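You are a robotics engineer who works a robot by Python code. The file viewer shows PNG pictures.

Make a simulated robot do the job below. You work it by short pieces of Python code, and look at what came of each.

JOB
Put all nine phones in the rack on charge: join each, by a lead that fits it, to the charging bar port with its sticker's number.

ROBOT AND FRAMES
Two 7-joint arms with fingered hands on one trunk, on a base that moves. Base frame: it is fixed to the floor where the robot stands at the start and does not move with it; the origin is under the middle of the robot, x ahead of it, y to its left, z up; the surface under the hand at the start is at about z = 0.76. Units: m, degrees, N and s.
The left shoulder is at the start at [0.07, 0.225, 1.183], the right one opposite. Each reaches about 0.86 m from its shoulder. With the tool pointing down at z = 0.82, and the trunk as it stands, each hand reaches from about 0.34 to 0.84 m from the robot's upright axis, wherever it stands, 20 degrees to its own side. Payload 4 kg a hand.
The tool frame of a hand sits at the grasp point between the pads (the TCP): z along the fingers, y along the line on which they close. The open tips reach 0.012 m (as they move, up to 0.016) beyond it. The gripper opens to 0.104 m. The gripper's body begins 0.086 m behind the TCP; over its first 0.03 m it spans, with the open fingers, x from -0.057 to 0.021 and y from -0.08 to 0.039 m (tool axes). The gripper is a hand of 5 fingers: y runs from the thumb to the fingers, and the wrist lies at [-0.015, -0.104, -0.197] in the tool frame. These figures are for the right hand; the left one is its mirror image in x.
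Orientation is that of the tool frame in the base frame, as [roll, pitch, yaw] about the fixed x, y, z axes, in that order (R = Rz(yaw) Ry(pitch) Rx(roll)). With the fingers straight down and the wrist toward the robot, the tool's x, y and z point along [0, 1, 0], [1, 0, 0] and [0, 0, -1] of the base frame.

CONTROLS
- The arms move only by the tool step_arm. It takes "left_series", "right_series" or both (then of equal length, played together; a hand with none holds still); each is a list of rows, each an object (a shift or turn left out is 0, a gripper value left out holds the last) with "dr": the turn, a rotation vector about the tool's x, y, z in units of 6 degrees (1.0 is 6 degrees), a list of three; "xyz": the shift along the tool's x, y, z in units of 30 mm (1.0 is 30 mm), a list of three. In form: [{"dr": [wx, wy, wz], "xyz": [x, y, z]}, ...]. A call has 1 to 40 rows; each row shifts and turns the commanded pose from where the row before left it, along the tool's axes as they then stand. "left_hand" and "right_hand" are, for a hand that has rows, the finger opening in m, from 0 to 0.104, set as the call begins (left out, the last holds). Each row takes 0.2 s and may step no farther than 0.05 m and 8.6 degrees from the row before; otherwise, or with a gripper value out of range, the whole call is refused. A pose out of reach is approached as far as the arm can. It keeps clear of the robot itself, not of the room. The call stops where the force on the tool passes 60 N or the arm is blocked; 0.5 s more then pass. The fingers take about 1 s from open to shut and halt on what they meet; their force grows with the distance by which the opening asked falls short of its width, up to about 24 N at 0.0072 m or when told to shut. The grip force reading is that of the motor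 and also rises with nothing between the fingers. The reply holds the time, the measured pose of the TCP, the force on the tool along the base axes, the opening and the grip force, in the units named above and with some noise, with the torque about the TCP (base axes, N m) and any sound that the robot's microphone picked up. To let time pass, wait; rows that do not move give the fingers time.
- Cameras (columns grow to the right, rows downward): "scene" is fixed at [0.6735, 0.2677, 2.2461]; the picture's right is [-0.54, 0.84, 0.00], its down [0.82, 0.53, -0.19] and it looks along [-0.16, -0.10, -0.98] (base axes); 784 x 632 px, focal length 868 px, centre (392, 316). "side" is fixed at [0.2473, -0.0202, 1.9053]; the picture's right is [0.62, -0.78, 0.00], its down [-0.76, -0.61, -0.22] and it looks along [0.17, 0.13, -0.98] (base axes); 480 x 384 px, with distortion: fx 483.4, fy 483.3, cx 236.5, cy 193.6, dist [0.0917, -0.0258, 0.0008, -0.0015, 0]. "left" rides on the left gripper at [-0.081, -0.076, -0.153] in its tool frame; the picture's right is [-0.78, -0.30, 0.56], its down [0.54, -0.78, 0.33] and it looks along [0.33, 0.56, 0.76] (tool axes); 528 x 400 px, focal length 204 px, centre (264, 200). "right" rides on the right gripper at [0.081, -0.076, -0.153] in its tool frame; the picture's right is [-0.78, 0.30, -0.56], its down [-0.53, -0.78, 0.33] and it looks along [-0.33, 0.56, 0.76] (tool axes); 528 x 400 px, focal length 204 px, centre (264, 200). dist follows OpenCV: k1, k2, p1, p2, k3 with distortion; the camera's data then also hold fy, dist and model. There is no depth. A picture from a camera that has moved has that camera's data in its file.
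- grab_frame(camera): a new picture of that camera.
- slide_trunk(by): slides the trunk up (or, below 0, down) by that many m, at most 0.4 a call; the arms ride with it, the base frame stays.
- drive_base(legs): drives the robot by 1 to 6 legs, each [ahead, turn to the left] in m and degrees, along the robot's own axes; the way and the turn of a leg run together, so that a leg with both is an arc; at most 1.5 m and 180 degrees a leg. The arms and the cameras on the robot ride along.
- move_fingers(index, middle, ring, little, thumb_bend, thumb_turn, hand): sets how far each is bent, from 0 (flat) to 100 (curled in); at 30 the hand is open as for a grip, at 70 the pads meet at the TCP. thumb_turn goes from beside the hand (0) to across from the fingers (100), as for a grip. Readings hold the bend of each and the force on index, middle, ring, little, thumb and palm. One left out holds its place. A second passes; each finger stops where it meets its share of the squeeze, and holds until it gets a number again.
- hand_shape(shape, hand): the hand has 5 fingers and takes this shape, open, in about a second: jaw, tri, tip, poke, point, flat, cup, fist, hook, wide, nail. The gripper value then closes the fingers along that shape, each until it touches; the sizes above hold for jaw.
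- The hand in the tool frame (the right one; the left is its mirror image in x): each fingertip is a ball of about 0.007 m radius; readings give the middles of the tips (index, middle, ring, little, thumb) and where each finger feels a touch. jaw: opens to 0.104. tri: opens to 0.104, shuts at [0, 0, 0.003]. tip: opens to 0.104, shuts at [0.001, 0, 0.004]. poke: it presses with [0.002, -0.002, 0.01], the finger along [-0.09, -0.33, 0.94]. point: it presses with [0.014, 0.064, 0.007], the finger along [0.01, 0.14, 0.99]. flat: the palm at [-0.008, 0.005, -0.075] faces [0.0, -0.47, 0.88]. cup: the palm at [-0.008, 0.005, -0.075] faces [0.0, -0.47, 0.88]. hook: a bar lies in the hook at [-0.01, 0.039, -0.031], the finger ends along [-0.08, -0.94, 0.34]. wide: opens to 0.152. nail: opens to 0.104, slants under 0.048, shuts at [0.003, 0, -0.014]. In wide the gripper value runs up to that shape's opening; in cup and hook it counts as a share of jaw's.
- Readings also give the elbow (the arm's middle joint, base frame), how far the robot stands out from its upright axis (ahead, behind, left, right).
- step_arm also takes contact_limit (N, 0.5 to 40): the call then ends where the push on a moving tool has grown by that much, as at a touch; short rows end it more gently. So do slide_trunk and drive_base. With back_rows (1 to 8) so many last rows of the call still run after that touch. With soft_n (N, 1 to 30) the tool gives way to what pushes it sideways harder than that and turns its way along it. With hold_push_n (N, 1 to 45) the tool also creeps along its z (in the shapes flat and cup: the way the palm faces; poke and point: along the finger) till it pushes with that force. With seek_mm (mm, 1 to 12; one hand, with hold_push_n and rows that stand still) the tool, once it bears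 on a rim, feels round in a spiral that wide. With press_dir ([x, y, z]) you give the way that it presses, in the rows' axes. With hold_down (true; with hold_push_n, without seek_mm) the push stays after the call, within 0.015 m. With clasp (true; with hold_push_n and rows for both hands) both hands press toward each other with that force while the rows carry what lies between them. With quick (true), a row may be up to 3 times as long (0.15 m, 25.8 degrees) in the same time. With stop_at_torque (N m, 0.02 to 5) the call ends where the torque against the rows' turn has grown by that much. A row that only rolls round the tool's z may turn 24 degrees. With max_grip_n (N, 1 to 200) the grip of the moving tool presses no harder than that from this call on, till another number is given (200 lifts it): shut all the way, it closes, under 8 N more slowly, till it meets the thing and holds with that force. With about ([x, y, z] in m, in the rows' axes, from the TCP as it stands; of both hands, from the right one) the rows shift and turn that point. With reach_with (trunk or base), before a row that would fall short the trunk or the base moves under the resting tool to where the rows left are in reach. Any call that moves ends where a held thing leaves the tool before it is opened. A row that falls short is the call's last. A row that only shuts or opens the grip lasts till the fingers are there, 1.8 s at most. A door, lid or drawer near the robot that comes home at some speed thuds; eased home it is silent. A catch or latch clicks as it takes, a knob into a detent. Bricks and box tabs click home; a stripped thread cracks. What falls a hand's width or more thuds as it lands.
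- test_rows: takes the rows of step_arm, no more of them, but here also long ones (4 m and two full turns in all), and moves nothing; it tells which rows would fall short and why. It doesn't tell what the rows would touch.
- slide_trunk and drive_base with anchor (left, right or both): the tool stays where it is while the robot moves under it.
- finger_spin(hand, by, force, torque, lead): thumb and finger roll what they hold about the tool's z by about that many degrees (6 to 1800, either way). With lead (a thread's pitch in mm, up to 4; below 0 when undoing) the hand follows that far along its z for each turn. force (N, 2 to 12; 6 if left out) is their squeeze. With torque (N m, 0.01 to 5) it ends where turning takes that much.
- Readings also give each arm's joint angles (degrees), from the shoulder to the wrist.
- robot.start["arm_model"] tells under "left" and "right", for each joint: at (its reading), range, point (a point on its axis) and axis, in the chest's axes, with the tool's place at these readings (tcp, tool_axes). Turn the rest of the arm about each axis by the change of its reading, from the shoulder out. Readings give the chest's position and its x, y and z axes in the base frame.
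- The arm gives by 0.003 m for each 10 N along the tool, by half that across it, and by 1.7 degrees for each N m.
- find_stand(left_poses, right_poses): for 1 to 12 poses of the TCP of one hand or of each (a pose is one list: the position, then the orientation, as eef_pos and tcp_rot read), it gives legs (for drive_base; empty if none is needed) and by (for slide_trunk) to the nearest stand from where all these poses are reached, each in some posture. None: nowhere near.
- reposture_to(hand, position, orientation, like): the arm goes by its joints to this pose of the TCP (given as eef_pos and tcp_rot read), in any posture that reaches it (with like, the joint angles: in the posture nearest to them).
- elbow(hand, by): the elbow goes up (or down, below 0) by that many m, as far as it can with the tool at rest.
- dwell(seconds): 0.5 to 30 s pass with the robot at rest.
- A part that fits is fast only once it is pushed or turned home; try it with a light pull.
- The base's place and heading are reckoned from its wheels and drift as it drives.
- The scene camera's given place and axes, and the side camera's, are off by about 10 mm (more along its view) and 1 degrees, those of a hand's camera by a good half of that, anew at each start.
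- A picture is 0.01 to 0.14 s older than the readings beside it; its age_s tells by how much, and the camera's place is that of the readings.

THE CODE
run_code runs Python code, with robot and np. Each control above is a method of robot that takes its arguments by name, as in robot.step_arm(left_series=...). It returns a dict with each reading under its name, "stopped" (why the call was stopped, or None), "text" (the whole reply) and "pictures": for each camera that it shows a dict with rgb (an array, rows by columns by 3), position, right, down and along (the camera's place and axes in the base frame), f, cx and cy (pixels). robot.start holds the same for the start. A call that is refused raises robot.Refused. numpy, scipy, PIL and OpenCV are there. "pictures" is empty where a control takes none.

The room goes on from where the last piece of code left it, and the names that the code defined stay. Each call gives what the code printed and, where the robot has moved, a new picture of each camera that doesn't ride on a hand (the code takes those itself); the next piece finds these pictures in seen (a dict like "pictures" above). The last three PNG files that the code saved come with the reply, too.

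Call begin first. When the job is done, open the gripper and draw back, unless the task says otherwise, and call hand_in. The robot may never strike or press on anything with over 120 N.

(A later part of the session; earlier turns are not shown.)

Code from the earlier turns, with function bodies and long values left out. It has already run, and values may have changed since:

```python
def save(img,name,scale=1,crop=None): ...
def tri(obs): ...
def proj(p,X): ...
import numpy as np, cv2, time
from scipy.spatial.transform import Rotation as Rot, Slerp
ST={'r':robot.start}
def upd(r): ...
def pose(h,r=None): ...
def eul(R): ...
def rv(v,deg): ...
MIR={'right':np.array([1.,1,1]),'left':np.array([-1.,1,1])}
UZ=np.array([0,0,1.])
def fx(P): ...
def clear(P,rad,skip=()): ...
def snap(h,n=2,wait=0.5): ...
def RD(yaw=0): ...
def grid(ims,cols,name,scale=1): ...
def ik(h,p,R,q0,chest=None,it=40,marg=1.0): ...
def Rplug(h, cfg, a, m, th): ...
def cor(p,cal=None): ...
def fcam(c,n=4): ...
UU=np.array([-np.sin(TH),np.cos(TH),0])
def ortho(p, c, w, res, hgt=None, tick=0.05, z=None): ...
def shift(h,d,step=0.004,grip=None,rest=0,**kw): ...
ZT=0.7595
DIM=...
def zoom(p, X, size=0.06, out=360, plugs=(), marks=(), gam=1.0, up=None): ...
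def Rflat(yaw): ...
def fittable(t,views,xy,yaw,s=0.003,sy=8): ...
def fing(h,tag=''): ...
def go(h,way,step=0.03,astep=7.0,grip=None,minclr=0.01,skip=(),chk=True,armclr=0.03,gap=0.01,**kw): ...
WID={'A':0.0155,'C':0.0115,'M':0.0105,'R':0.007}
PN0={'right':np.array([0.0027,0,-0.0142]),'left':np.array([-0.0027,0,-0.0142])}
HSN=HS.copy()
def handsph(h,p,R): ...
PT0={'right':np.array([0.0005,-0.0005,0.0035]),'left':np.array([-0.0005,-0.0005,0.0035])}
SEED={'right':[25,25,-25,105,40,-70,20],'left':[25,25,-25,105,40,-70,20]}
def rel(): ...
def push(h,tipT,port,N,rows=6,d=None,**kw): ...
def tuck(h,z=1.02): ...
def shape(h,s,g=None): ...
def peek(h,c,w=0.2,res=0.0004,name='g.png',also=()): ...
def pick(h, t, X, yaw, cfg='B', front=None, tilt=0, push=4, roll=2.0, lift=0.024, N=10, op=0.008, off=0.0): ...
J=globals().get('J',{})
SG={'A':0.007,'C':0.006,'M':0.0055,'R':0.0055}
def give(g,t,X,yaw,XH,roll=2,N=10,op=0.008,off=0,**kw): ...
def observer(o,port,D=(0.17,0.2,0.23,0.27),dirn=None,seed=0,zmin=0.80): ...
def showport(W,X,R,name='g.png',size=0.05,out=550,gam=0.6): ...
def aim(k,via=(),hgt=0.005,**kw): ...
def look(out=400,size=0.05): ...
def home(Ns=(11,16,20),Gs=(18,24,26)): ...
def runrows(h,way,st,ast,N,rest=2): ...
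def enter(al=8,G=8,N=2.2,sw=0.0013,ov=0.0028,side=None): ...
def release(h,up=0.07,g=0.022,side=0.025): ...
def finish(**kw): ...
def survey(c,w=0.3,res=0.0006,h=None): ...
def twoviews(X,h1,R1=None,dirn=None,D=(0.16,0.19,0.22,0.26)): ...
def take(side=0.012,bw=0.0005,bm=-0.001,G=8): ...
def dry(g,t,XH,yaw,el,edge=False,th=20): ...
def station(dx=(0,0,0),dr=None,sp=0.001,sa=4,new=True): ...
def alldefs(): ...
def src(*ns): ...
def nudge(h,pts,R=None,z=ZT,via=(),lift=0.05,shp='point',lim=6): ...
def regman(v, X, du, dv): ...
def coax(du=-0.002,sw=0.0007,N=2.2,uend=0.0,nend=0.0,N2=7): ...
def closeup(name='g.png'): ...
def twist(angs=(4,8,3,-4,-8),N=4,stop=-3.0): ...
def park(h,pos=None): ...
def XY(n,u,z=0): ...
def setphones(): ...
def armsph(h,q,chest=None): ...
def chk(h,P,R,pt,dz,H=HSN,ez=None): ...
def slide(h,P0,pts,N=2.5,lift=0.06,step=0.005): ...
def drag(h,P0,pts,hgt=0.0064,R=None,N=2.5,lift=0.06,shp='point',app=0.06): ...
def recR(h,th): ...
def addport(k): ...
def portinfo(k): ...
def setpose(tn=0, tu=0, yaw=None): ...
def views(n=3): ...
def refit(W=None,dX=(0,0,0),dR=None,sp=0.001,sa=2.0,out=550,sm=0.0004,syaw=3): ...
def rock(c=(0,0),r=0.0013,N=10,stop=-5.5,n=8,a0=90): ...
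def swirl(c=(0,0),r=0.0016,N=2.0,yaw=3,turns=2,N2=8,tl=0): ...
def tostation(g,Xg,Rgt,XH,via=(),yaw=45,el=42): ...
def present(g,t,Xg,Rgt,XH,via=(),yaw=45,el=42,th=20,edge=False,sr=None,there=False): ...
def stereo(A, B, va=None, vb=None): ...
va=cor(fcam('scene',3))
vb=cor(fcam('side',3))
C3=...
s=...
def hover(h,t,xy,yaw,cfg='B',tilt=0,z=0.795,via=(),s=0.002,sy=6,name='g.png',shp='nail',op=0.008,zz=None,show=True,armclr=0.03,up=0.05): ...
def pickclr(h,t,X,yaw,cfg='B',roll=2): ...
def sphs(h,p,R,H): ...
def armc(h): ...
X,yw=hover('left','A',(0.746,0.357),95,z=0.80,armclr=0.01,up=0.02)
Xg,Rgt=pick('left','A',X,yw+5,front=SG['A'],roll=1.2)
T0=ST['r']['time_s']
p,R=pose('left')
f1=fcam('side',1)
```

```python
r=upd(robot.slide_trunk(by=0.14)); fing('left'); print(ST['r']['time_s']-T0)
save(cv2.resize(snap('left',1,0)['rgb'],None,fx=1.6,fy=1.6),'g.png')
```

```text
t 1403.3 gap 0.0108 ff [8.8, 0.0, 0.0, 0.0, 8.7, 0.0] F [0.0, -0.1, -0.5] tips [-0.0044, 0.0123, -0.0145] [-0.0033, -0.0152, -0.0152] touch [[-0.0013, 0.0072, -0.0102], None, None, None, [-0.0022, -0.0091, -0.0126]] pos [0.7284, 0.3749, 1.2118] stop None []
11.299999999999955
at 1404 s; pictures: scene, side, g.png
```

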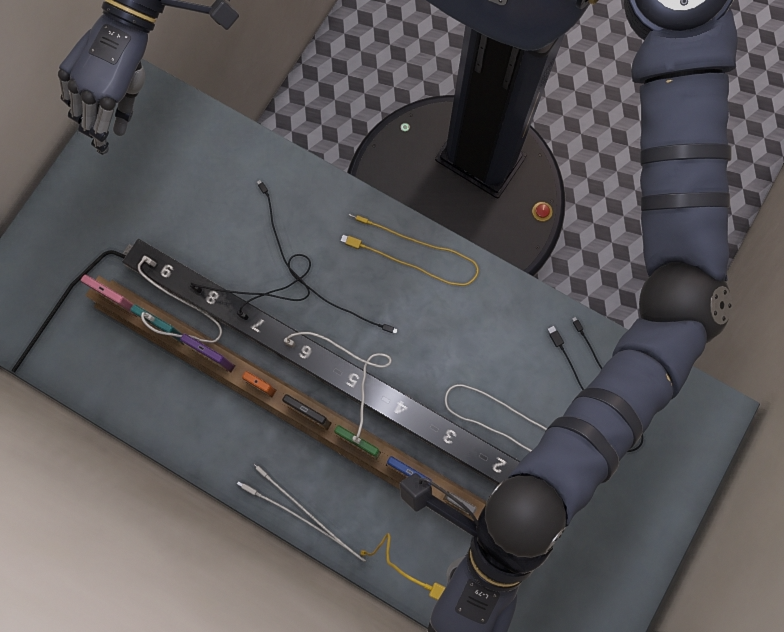

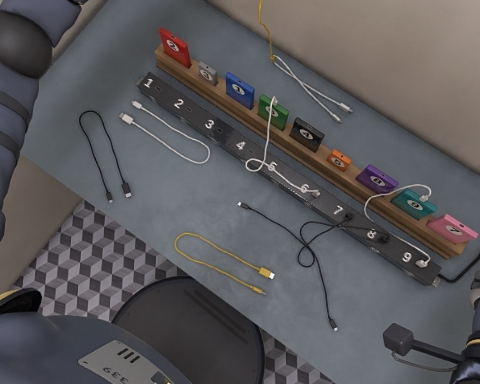

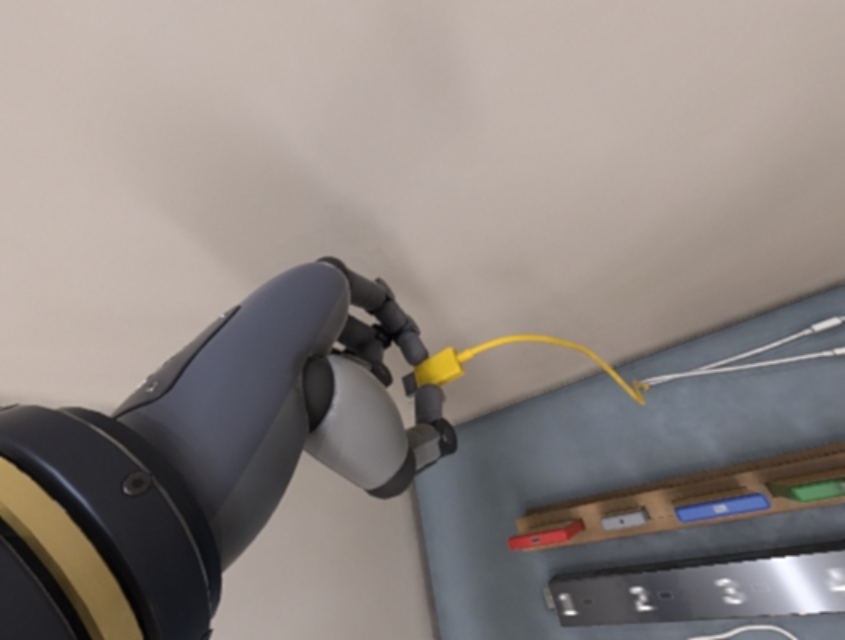

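```python
I0=seen['scene']['rgb'].astype(float)
p,R=pose('left')
r=go('left',[(p+[-0.01,0.0,0.17],R)],step=0.025,armclr=None,minclr=None,chk=False)
I1=fcam('scene',1)['rgb'].astype(float)
a,b=I0[455:510,230:320].mean(2),I1[455:510,230:320].mean(2); cc=np.corrcoef(a.ravel(),b.ravel())[0,1]; print('white lead unchanged',round(cc,2),ST['r']['time_s']-T0)
save(I1.astype(np.uint8),'g1.png')
if cc>0.6:
    XH=(0.47,0.12,1.26)
    present('left','A',Xg,Rgt,XH,via=[(np.array([0.52,0.30,1.37]),R)]); print(ST['r']['time_s']-T0)
    dR_=np.degrees(Rot.from_matrix(J['R0'].T@J['R']).as_rotvec())
    if np.linalg.norm(J['X']-J['X0'])<0.0035 and np.linalg.norm(dR_)<7: take()
```

```text
white lead unchanged 1.0 17.09999999999991
 t 1414.9 gap 0.0112 ff [9.1, 0.0, 0.1, 0.0, 9.1, 0.0] F [-0.5, 0.0, -0.1] tips [-0.0031, 0.0119, -0.0144] [-0.0025, -0.015, -0.0151] touch [[-0.0004, 0.0071, -0.0103], None, None, None, [-0.0016, -0.0093, -0.0123]] pos [0.4696, 0.1212, 1.2493] stop None []
fit shift [-3.  -2.3  0.6] [-0.3 -0.5 -0.5] receiver sees it off by [-0.   0.5 -0.1]
22.90000000000009
at 1415 s; pictures: scene, side, g1.png, g.png
```

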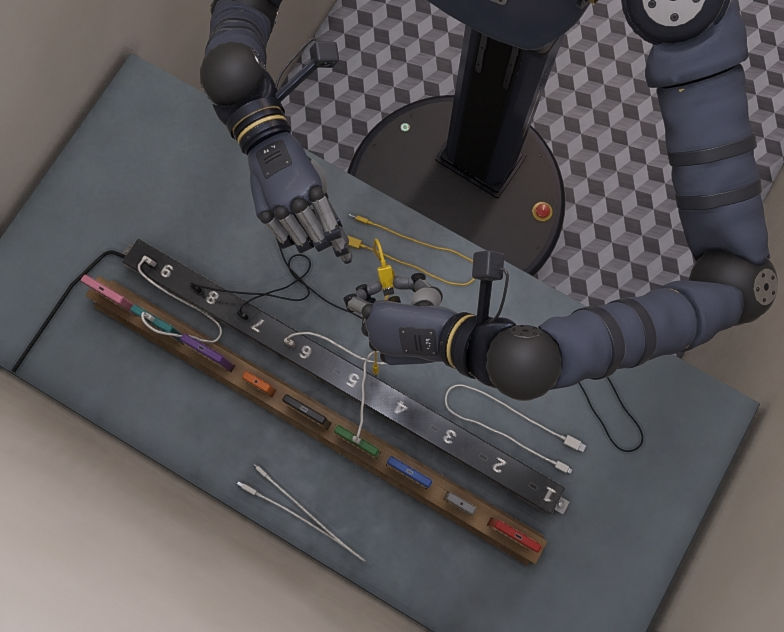

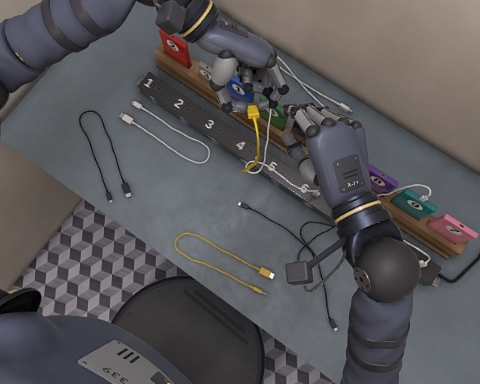

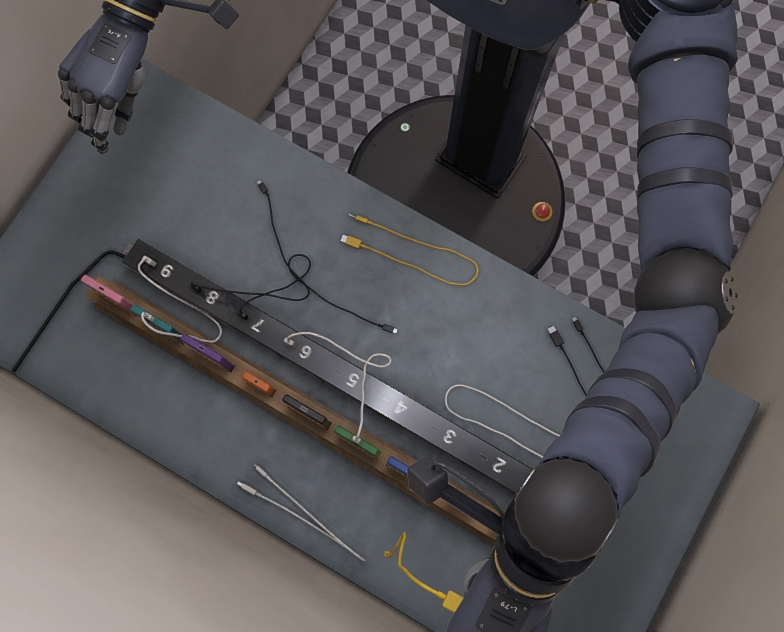

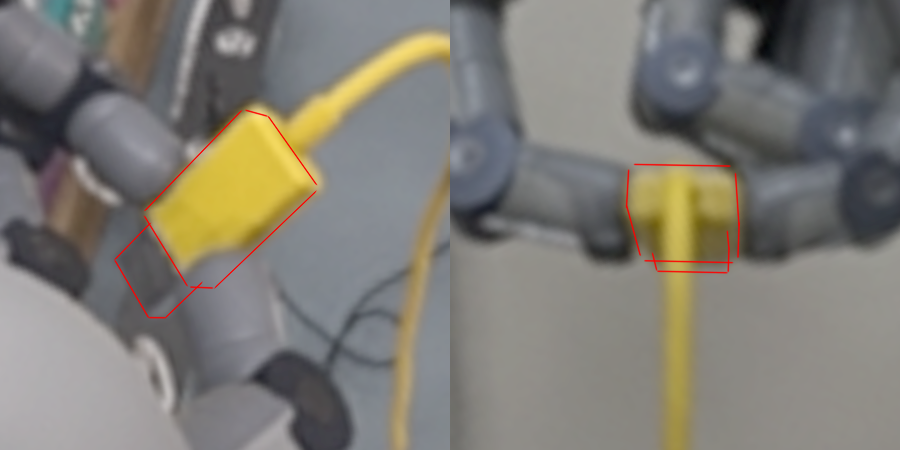

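```python
J['X']=J['X']-J['R'][:,0]*0.0008
take()
```

```text
receiver off (a,w,m) [-1.3 -0.  -0. ] [0.1, 0.1, 0.0, 0.0, 0.0, 0.0]
shut t 1423.2 gap 0.0038 ff [7.1, 0.1, 0.0, 0.0, 7.6, 0.0] F [-0.4, 1.0, -0.9] tips [0.0007, 0.0094, 0.004] [-0.0008, -0.0107, 0.0028] touch [[0.0009, 0.0041, 0.0042], None, None, None, [-0.0001, -0.0041, 0.0032]] pos [0.4661, 0.1148, 1.2692] stop None []
t 1428.2 touch-ball idx [ 0.1 -5.2 -0.1] th [1.1 6.4 0.2] centres apart 20.2 mid touch [ 0.6 -0.1  3.4] N 7.3
centre-pinch (a,w,m) [3.6 0.3 0.6]
at 1429 s; pictures: scene, side, g0.png
```

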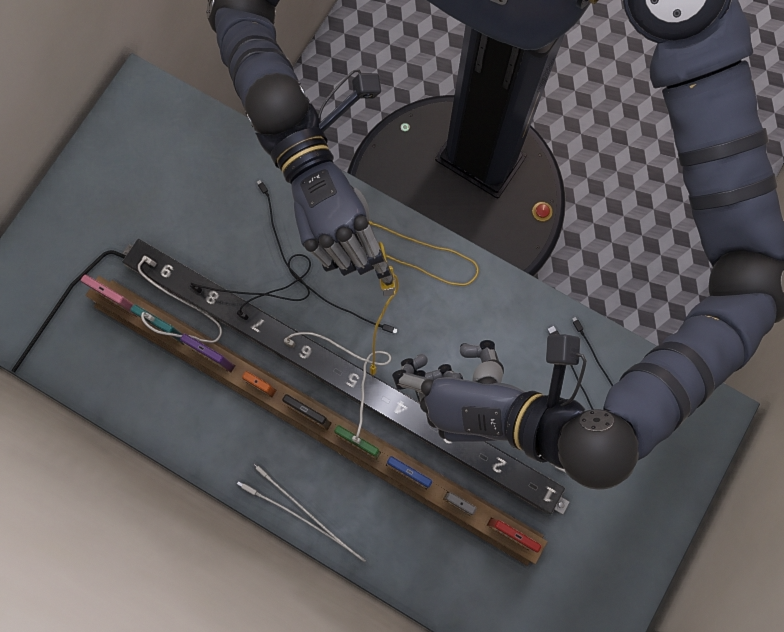

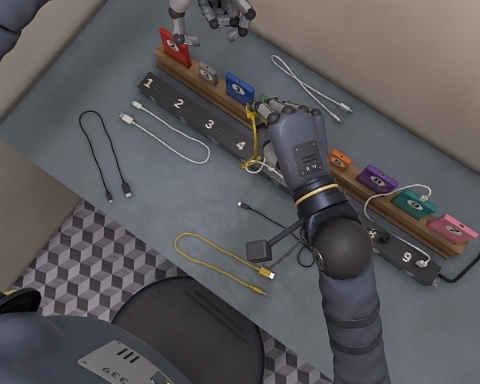

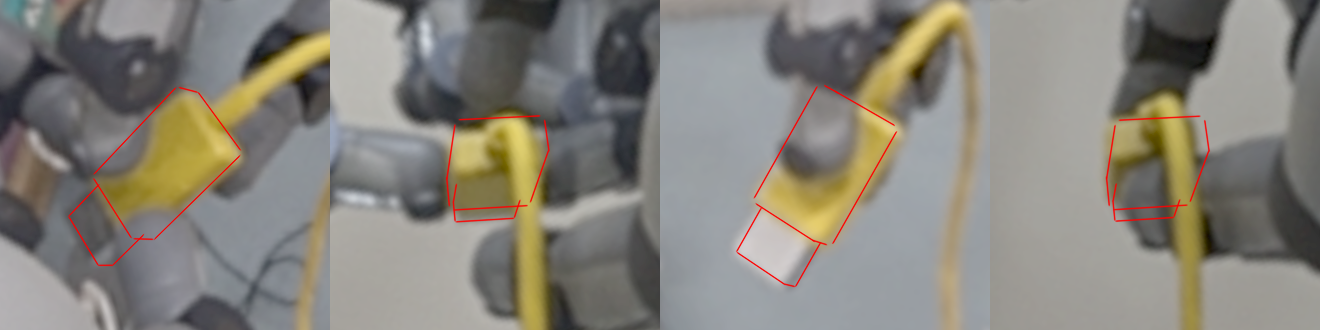

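```python
go('left',[(np.array([0.50,0.38,1.24]),rv([0,1,0],-25)@RD(-20)),(np.array([0.50,0.44,1.20]),rv([0,1,0],-25)@RD(-10))],gap=0.0); tuck('left',1.16)
p,R=pose('right')
go('right',[(p+[0,0,0.05],R),(np.array([0.40,0.20,1.30]),R)],step=0.015)
upd(robot.dwell(seconds=1.5)); print(ST['r']['right_joint angles'],ST['r']['right_elbow'])
save(cv2.resize(snap('left',1,0)['rgb'],None,fx=1.5,fy=1.5),'g.png')
```

```text
[32.9, 3.1, -53.8, 124.4, 16.2, -50.8, 30.2] [0.2611, -0.2276, 1.1323]
at 1440 s; pictures: scene, side, g.png
```

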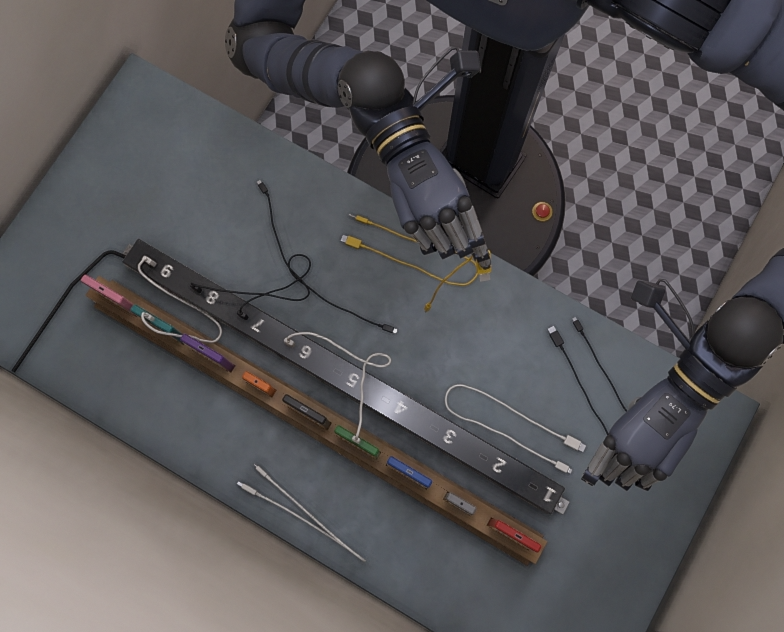

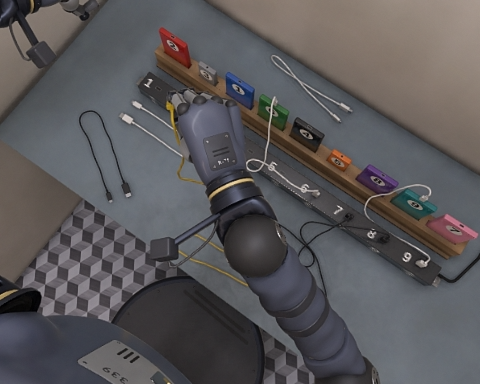

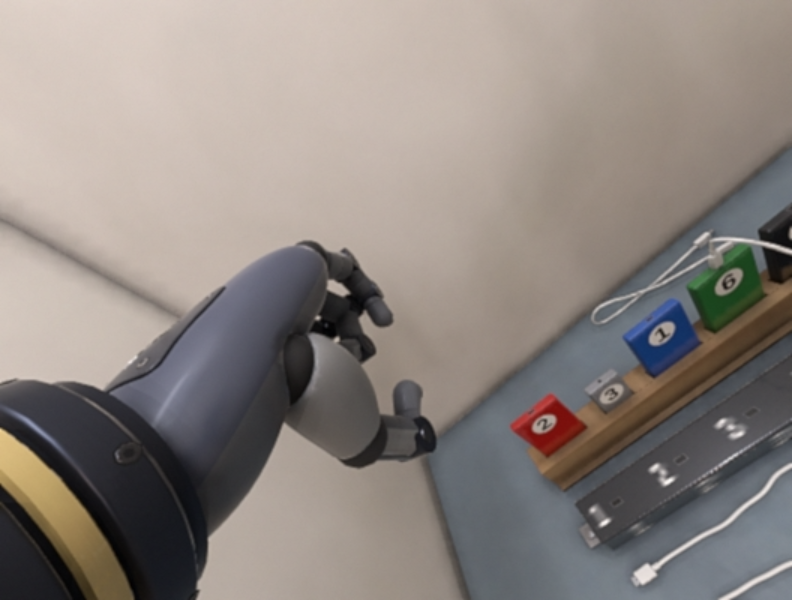

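```python
print(tri([(cor(fcam('scene',1)),427,309),(cor(fcam('side',1)),203,181)]))
p,R=pose('right')
go('right',[(np.array([0.43,0.27,1.29]),R)],step=0.012); upd(robot.dwell(seconds=1.5))
r=upd(robot.slide_trunk(by=-0.14)); print(r['chest position'],armc('right'),armc('left'))
f1=fcam('scene',1)['rgb']; save(f1,'g1.png')
```

```text
(array([0.4018, 0.1643, 0.9568]), array([0.0137, 0.0137]))
[-0.0009, -0.0004, 1.2648] ((0.2055, 'table', 2), (0.2677, 'pluggreen', 8)) ((0.1112, 'wallL', 2), (0.1796, 'red', 0))
at 1448 s; pictures: scene, side, g1.png
```

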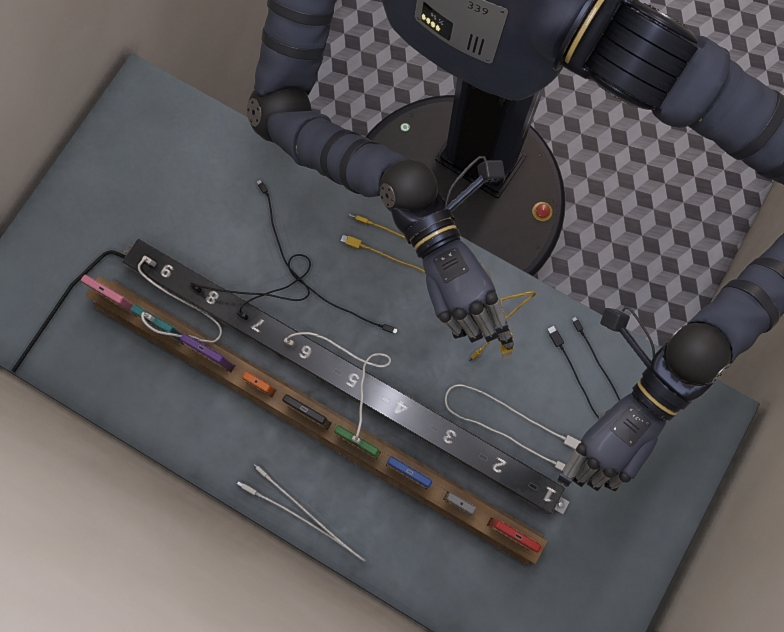

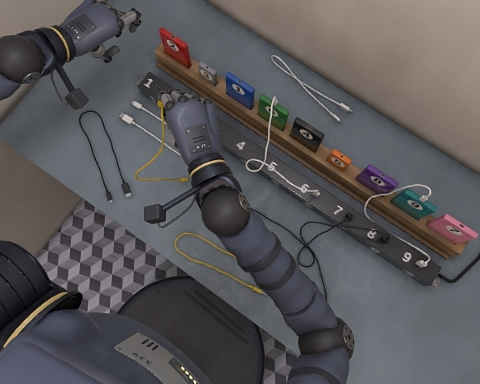

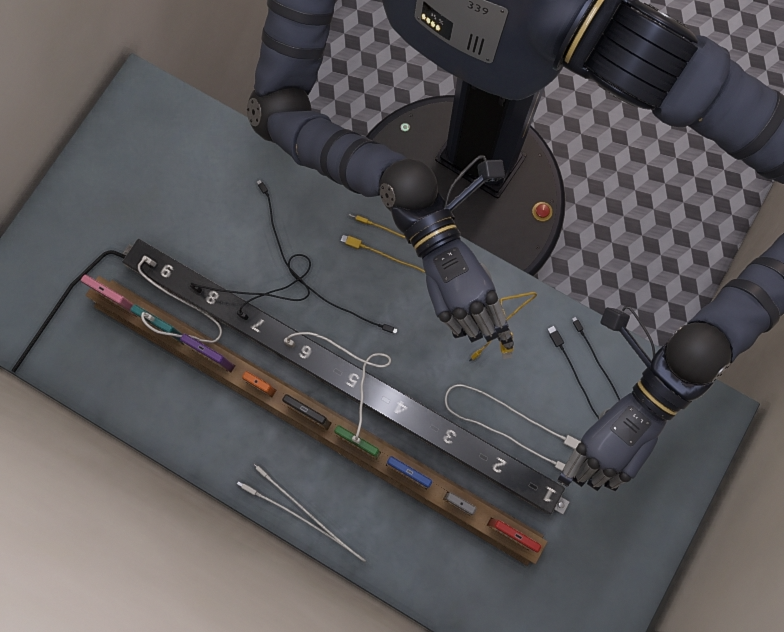

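```python
p,R=pose('right')
go('right',[(np.array([0.42,0.10,1.04]),R)],step=0.015)
tuck('left',1.02)
aim(5,via=[(0.50,0.04,0.96),(0.552,0.07,0.90)])
```

```text
elbow [0.2473, -0.2488, 0.9898]
reg [array([0.5, 0.5, 0.8]), array([-0. , -0.1, -0. ])]
t 1464.7 touch-ball idx [-0.3 -4.  -0.6] th [1.  5.4 0.4] centres apart 18.2 mid touch [0.3 0.2 3.2] N 7.2
tilt n -0.4 u -0.6 yaw -1.0 tip err [ 0.8 -0.7  5.8] centre-pinch (a,w,m) [3.3 1.6 0.6]
fit moved [-0.3  1.1 -0.1] [ 0.7  0.4 -0.8] tips [0.0011 0.0085 0.0039] [-0.0011 -0.0095  0.0028] 7.2
at 1465 s; pictures: scene, side, g.png
```

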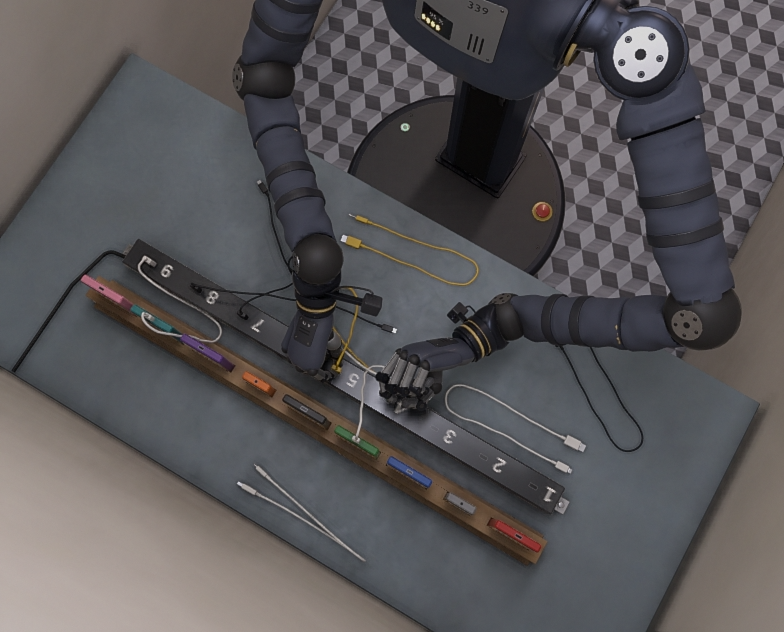

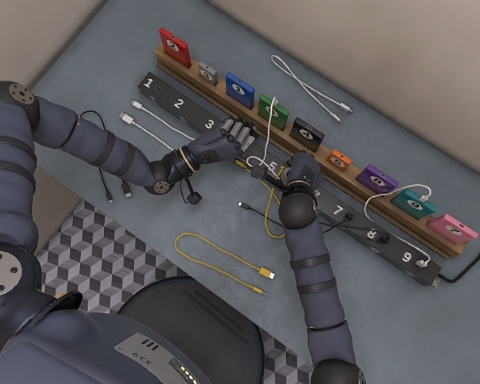

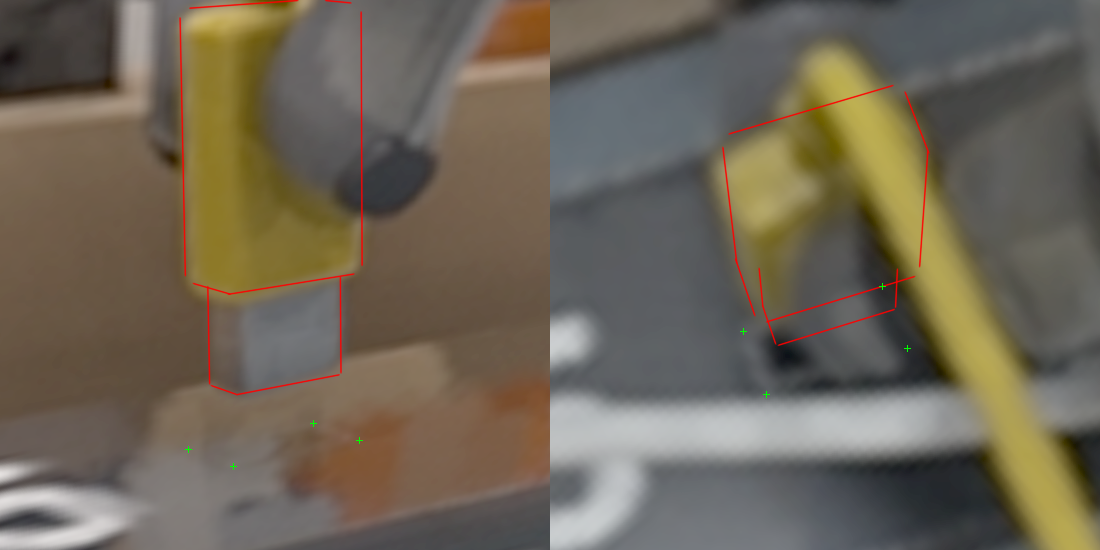

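```python
setpose(-0.2,-0.3,3.0)
d=enter(al=8,e0_=0.003)
if d<-4: ok=home()
```

```text
tilt n -0.2 u -0.3 yaw 3.0 tip err [ 0.8 -0.7  5.8] centre-pinch (a,w,m) [3.3 1.4 0.7]
edge [-0.6 -2.7  2.9]
touch [-0.6 -3.1 -3. ] [ 0.2 -0.3  0.3]
slid edge [-0.4 -8.1 -3.3] [-0.1  1.   1.4]
4.5N edge [ 1.5 -9.2 -4.4] [-0.3 -0.3  3.2]
upright tip [ 0.4 -1.5 -4.2] [ 0.2 -0.3  4.3]
push 7 err [ 0.  -1.3 -3.8] F(n,u,z) [ 0.  -0.7  5.5] ff [10.7, 0.1, 0.1, 0.0, 10.7, 0.1] heard None
at 1480 s; pictures: scene, side, g.png
```

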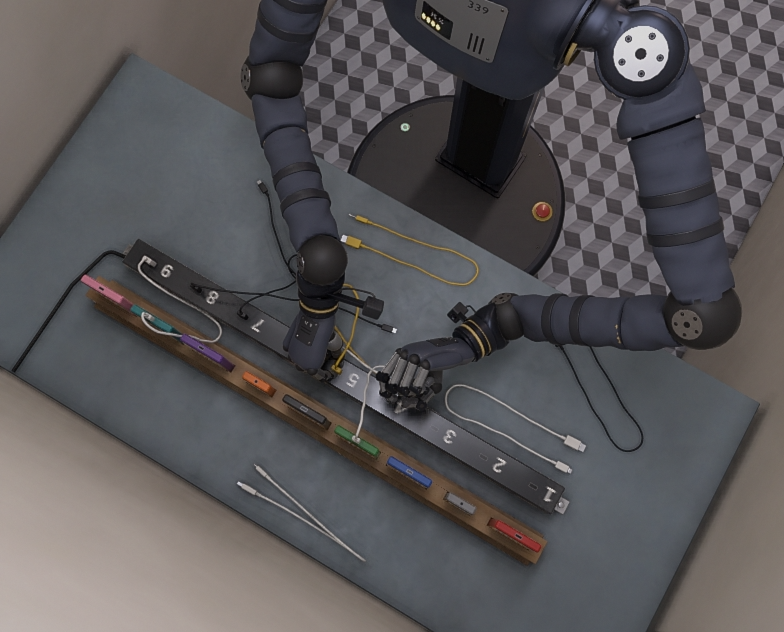

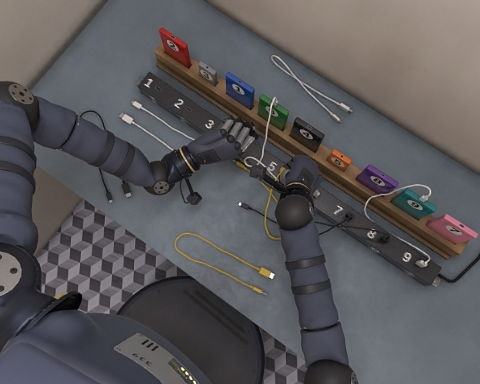

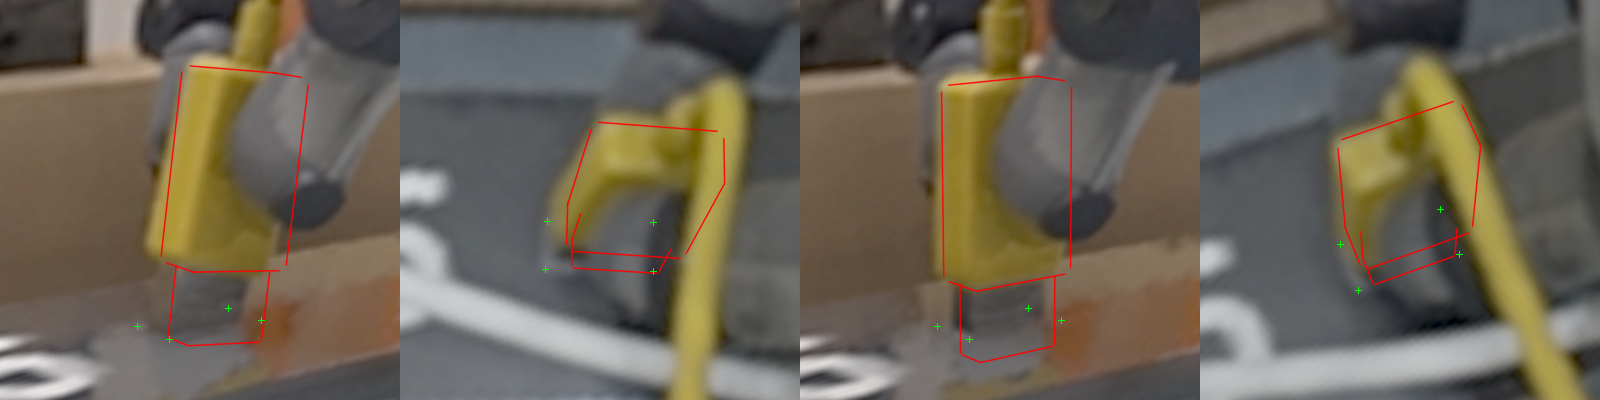

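```python
push('right',J['tipT'],J['port'],7,3,d=UU*0.001)
ok=home()
if ok: addport(5); finish(); survey((0.45,0.12),0.44,0.0007)
```

```text
push 7 err [ 1.  -0.2 -5.8] F(n,u,z) [-0.3 -0.9  6.8] ff [10.6, 0.1, 0.0, 0.1, 11.1, 0.0] heard None 
push 11 err [ 0.3  0.5 -7.3] F(n,u,z) [-0.8 -1.8  9.3] ff [17.4, 0.1, 0.1, 0.0, 19.0, 0.0] heard None 
push 16 err [  0.2   0.7 -12.6] F(n,u,z) [-1.2 -1.5 11.6] ff [24.8, 0.0, 0.1, 0.0, 27.0, 0.0] heard snap 
push 2 err [  0.5  -0.1 -10.7] F(n,u,z) [-0.7 -0.8  7. ] ff [23.2, 0.1, 0.0, 0.1, 24.2, 0.1] heard None 
SNAPPED
released None [0.4, -0.6, -0.2] [0.0, 0.1, 0.0, 0.1, 0.0, 0.0] None
at 1504 s; pictures: scene, side, g1.png, g.png
```

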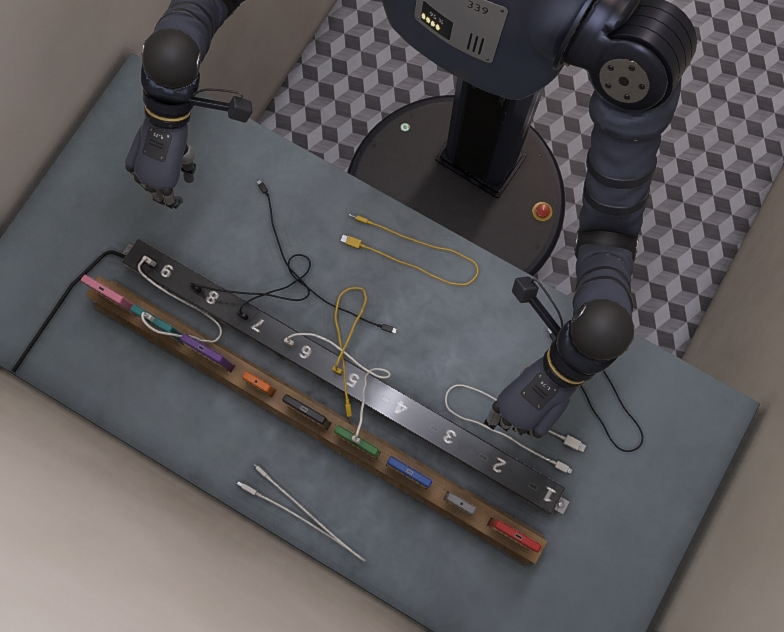

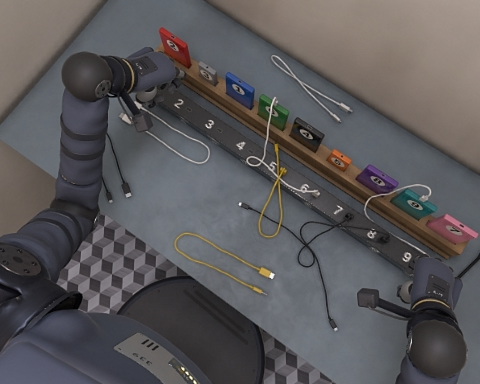

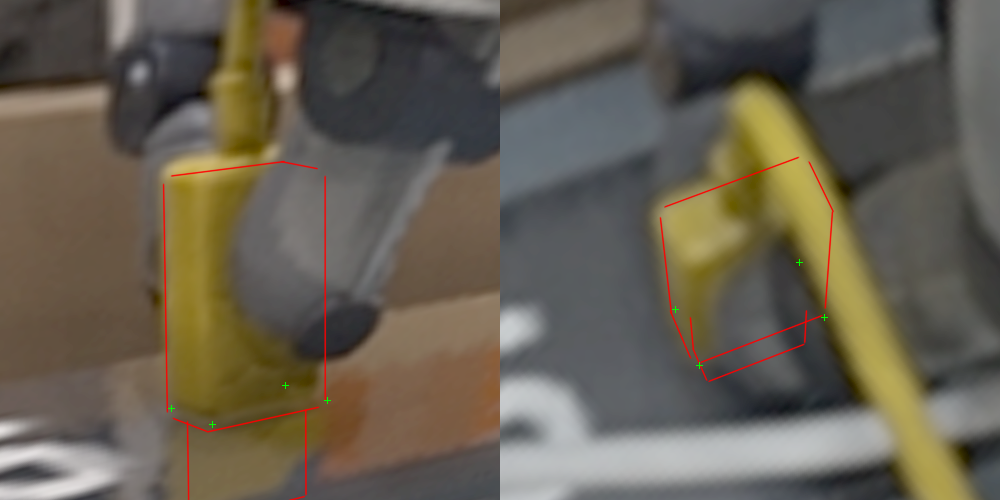

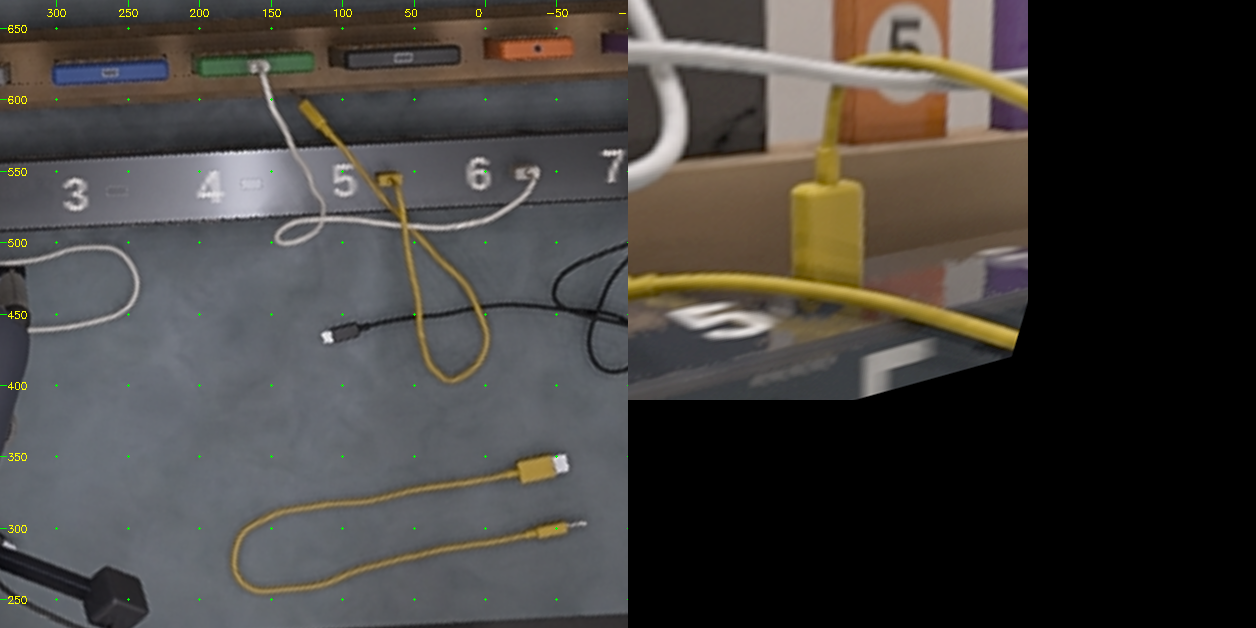

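```python
shape('left','point'); go('left',(np.array([0.40,0.12,0.93]),RD(0)))
nudge('left',[(0.428,0.018),(0.385,0.045),(0.362,0.11),(0.36,0.19)],z=ZT-0.003,lift=0.0,lim=4)
shift('left',[0.004,-0.006,0.07],0.015)
v=peek('left',(0.45,0.10),0.36,0.0006,also=('scene',))
```

```text
Traceback (most recent call last):
  File "code178", line 1, in <module>
    shape('left','point'); go('left',(np.array([0.40,0.12,0.93]),RD(0)))
                           ~~^^^^^^^^^^^^^^^^^^^^^^^^^^^^^^^^^^^^^^^^^^^
RuntimeError: left hand would fall short: row 3, 4, 5, 6, 7, 8 (row 3: joint 5, 7 at its end (1 is at the shoulder); short by 0.012 m and 1.0 degrees; another posture of the arm reaches the last pose; with reach_with the robot looks for a place from which the rows are in reach)
at 1506 s; pictures: scene, side
```

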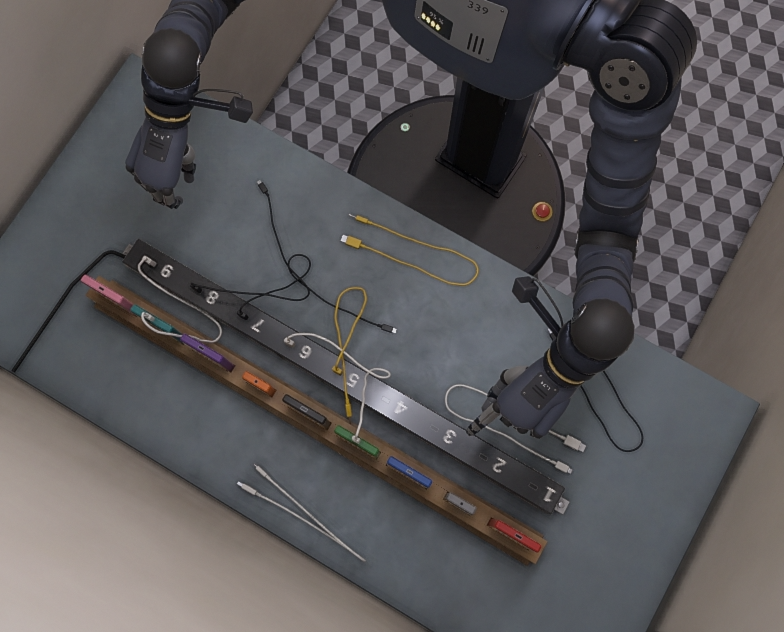

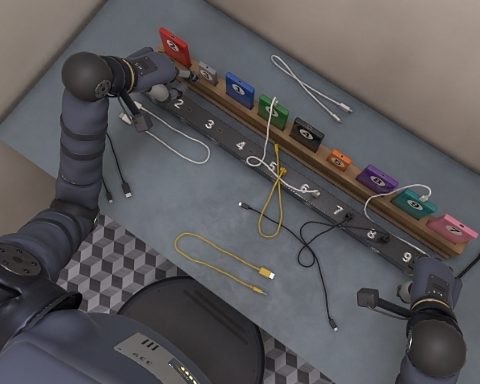

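```python
s='''
def unflip(h):
    q=ST['r'][h+'_joint angles']
    if q[5]<0 and abs(q[4])<130 and abs(q[6])<130: return
    s=1 if h=='left' else -1; P=np.array([0.48,0.30 if s>0 else -0.2,1.10]); R=rv([0,1,0],-25)@RD(-s*10); q1,e=ik(h,P,R,SEED[h],it=120); print('unflip',q,q1.round(),e)
    p,R0=pose(h)
    if p[2]<1.07: go(h,(p+[0,0,1.08-p[2]],rv([0,1,0],-10)@R0))
    r=upd(robot.reposture_to(hand=h,position=P.tolist(),orientation=list(map(float,eul(R))),like=q1.tolist())); print(r['stopped'],r[h+'_joint angles'])
'''
open('lib57.py','w').write(s); exec(s)
print(alldefs()['eul'][1]); print(eul(pose('left')[1]),ST['r']['left_tcp_rot'])
unflip('left')
```

```text
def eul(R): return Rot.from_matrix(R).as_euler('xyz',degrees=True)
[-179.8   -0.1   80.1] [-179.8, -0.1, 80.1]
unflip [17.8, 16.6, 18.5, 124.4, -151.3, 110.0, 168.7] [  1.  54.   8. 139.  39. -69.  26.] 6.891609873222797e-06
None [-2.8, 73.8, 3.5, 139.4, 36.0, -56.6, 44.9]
at 1512 s; pictures: scene, side
```

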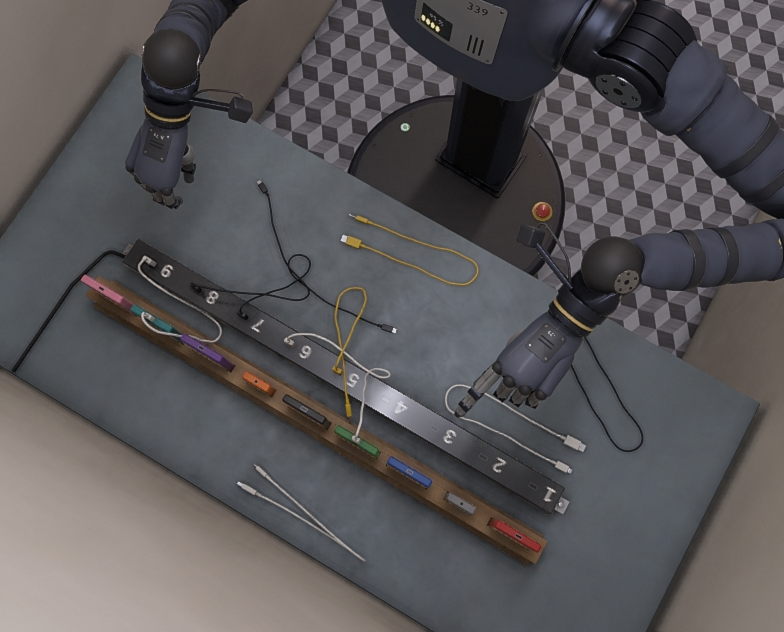

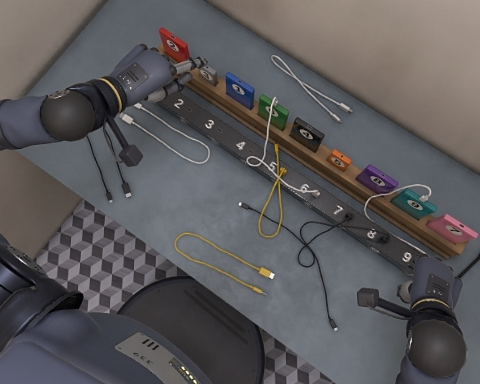

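```python
tuck('left',1.03)
go('left',(np.array([0.40,0.10,0.93]),RD(0))); tuck('left',1.0)
nudge('left',[(0.428,0.018),(0.385,0.045),(0.365,0.11),(0.365,0.19)],z=ZT-0.003,lift=0.0,lim=4)
shift('left',[0.004,-0.006,0.07],0.015)
v=peek('left',(0.45,0.10),0.36,0.0006,also=('scene',))
```

```text
down [0.4265 0.0196 0.7655] False
STOPPED stopped in row 36 (left hand): the force on the tool changed by as much as was asked; the commanded pose now lies on the row's line, as far along as the tool got
slid [0.3703 0.1194 0.7697]
at 1530 s; pictures: scene, side, g.png
```

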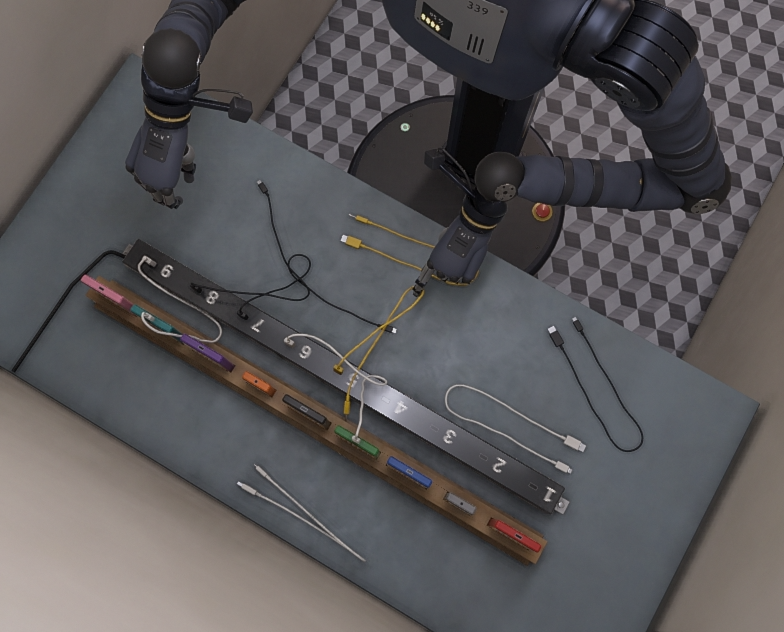

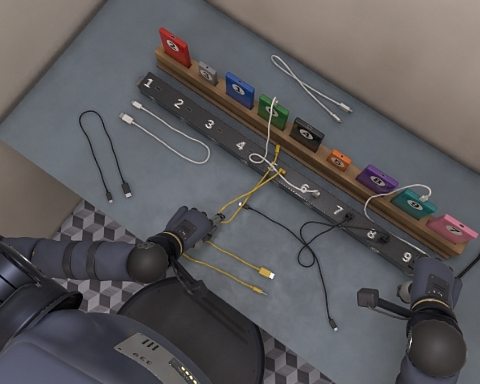

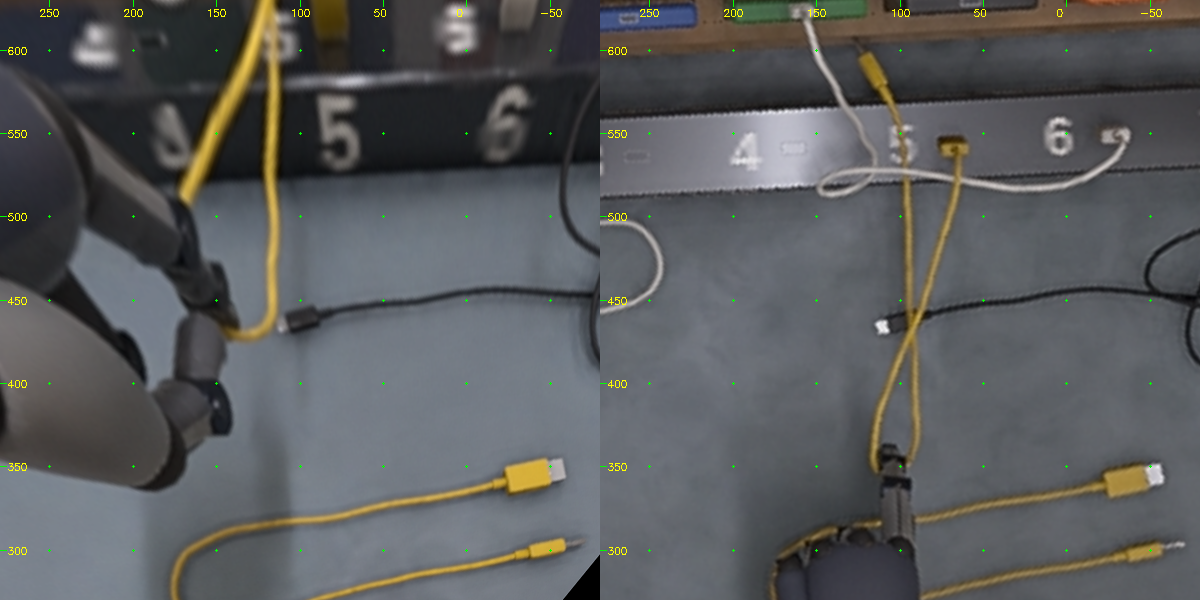

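```python
va=cor(fcam('scene',4)); vb=cor(fcam('side',4)); vl=cor(snap('left',3,0))
Xr=tri([(va,346.5,407),(vb,278,150)])[0]; print(Xr,fx(Xr)); print(ST['r']['left_ft_force'],ST['r']['left_finger forces'])
grid([zoom(va,Xr,0.14,450,up=[1,0,0]),zoom(vb,Xr,0.14,450),zoom(vl,Xr,0.14,450,gam=0.7)],3,'g.png'); save(cv2.resize(vl['rgb'],None,fx=1.5,fy=1.5),'g1.png')
```

```text
[0.5897 0.1179 0.791 ] [[0.0428 0.0412 0.791 ]]
[-0.5, 0.3, 0.5] [0.0, 0.1, 0.1, 0.1, 0.1, 0.0]
at 1530 s; pictures: g.png, g1.png
```

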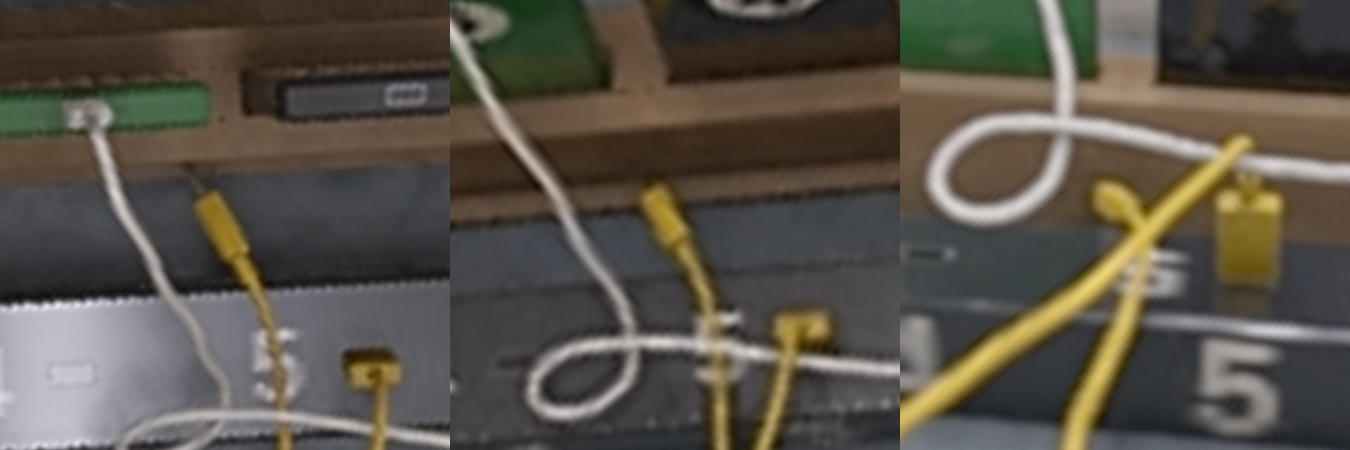

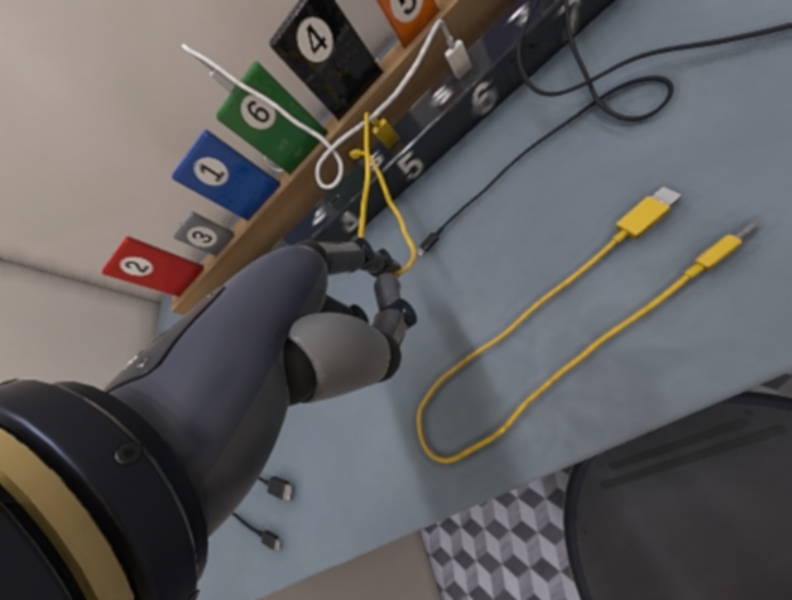

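```python
shift('left',[0.022,-0.002,-0.01],0.005); shift('left',[0.005,0,0.09],0.01)
go('left',(np.array([0.40,0.19,0.95]),RD(0)))
v=peek('left',(0.47,0.10),0.3,0.0005,also=('scene','side'))
```

```text
at 1536 s; pictures: scene, side, g.png
```

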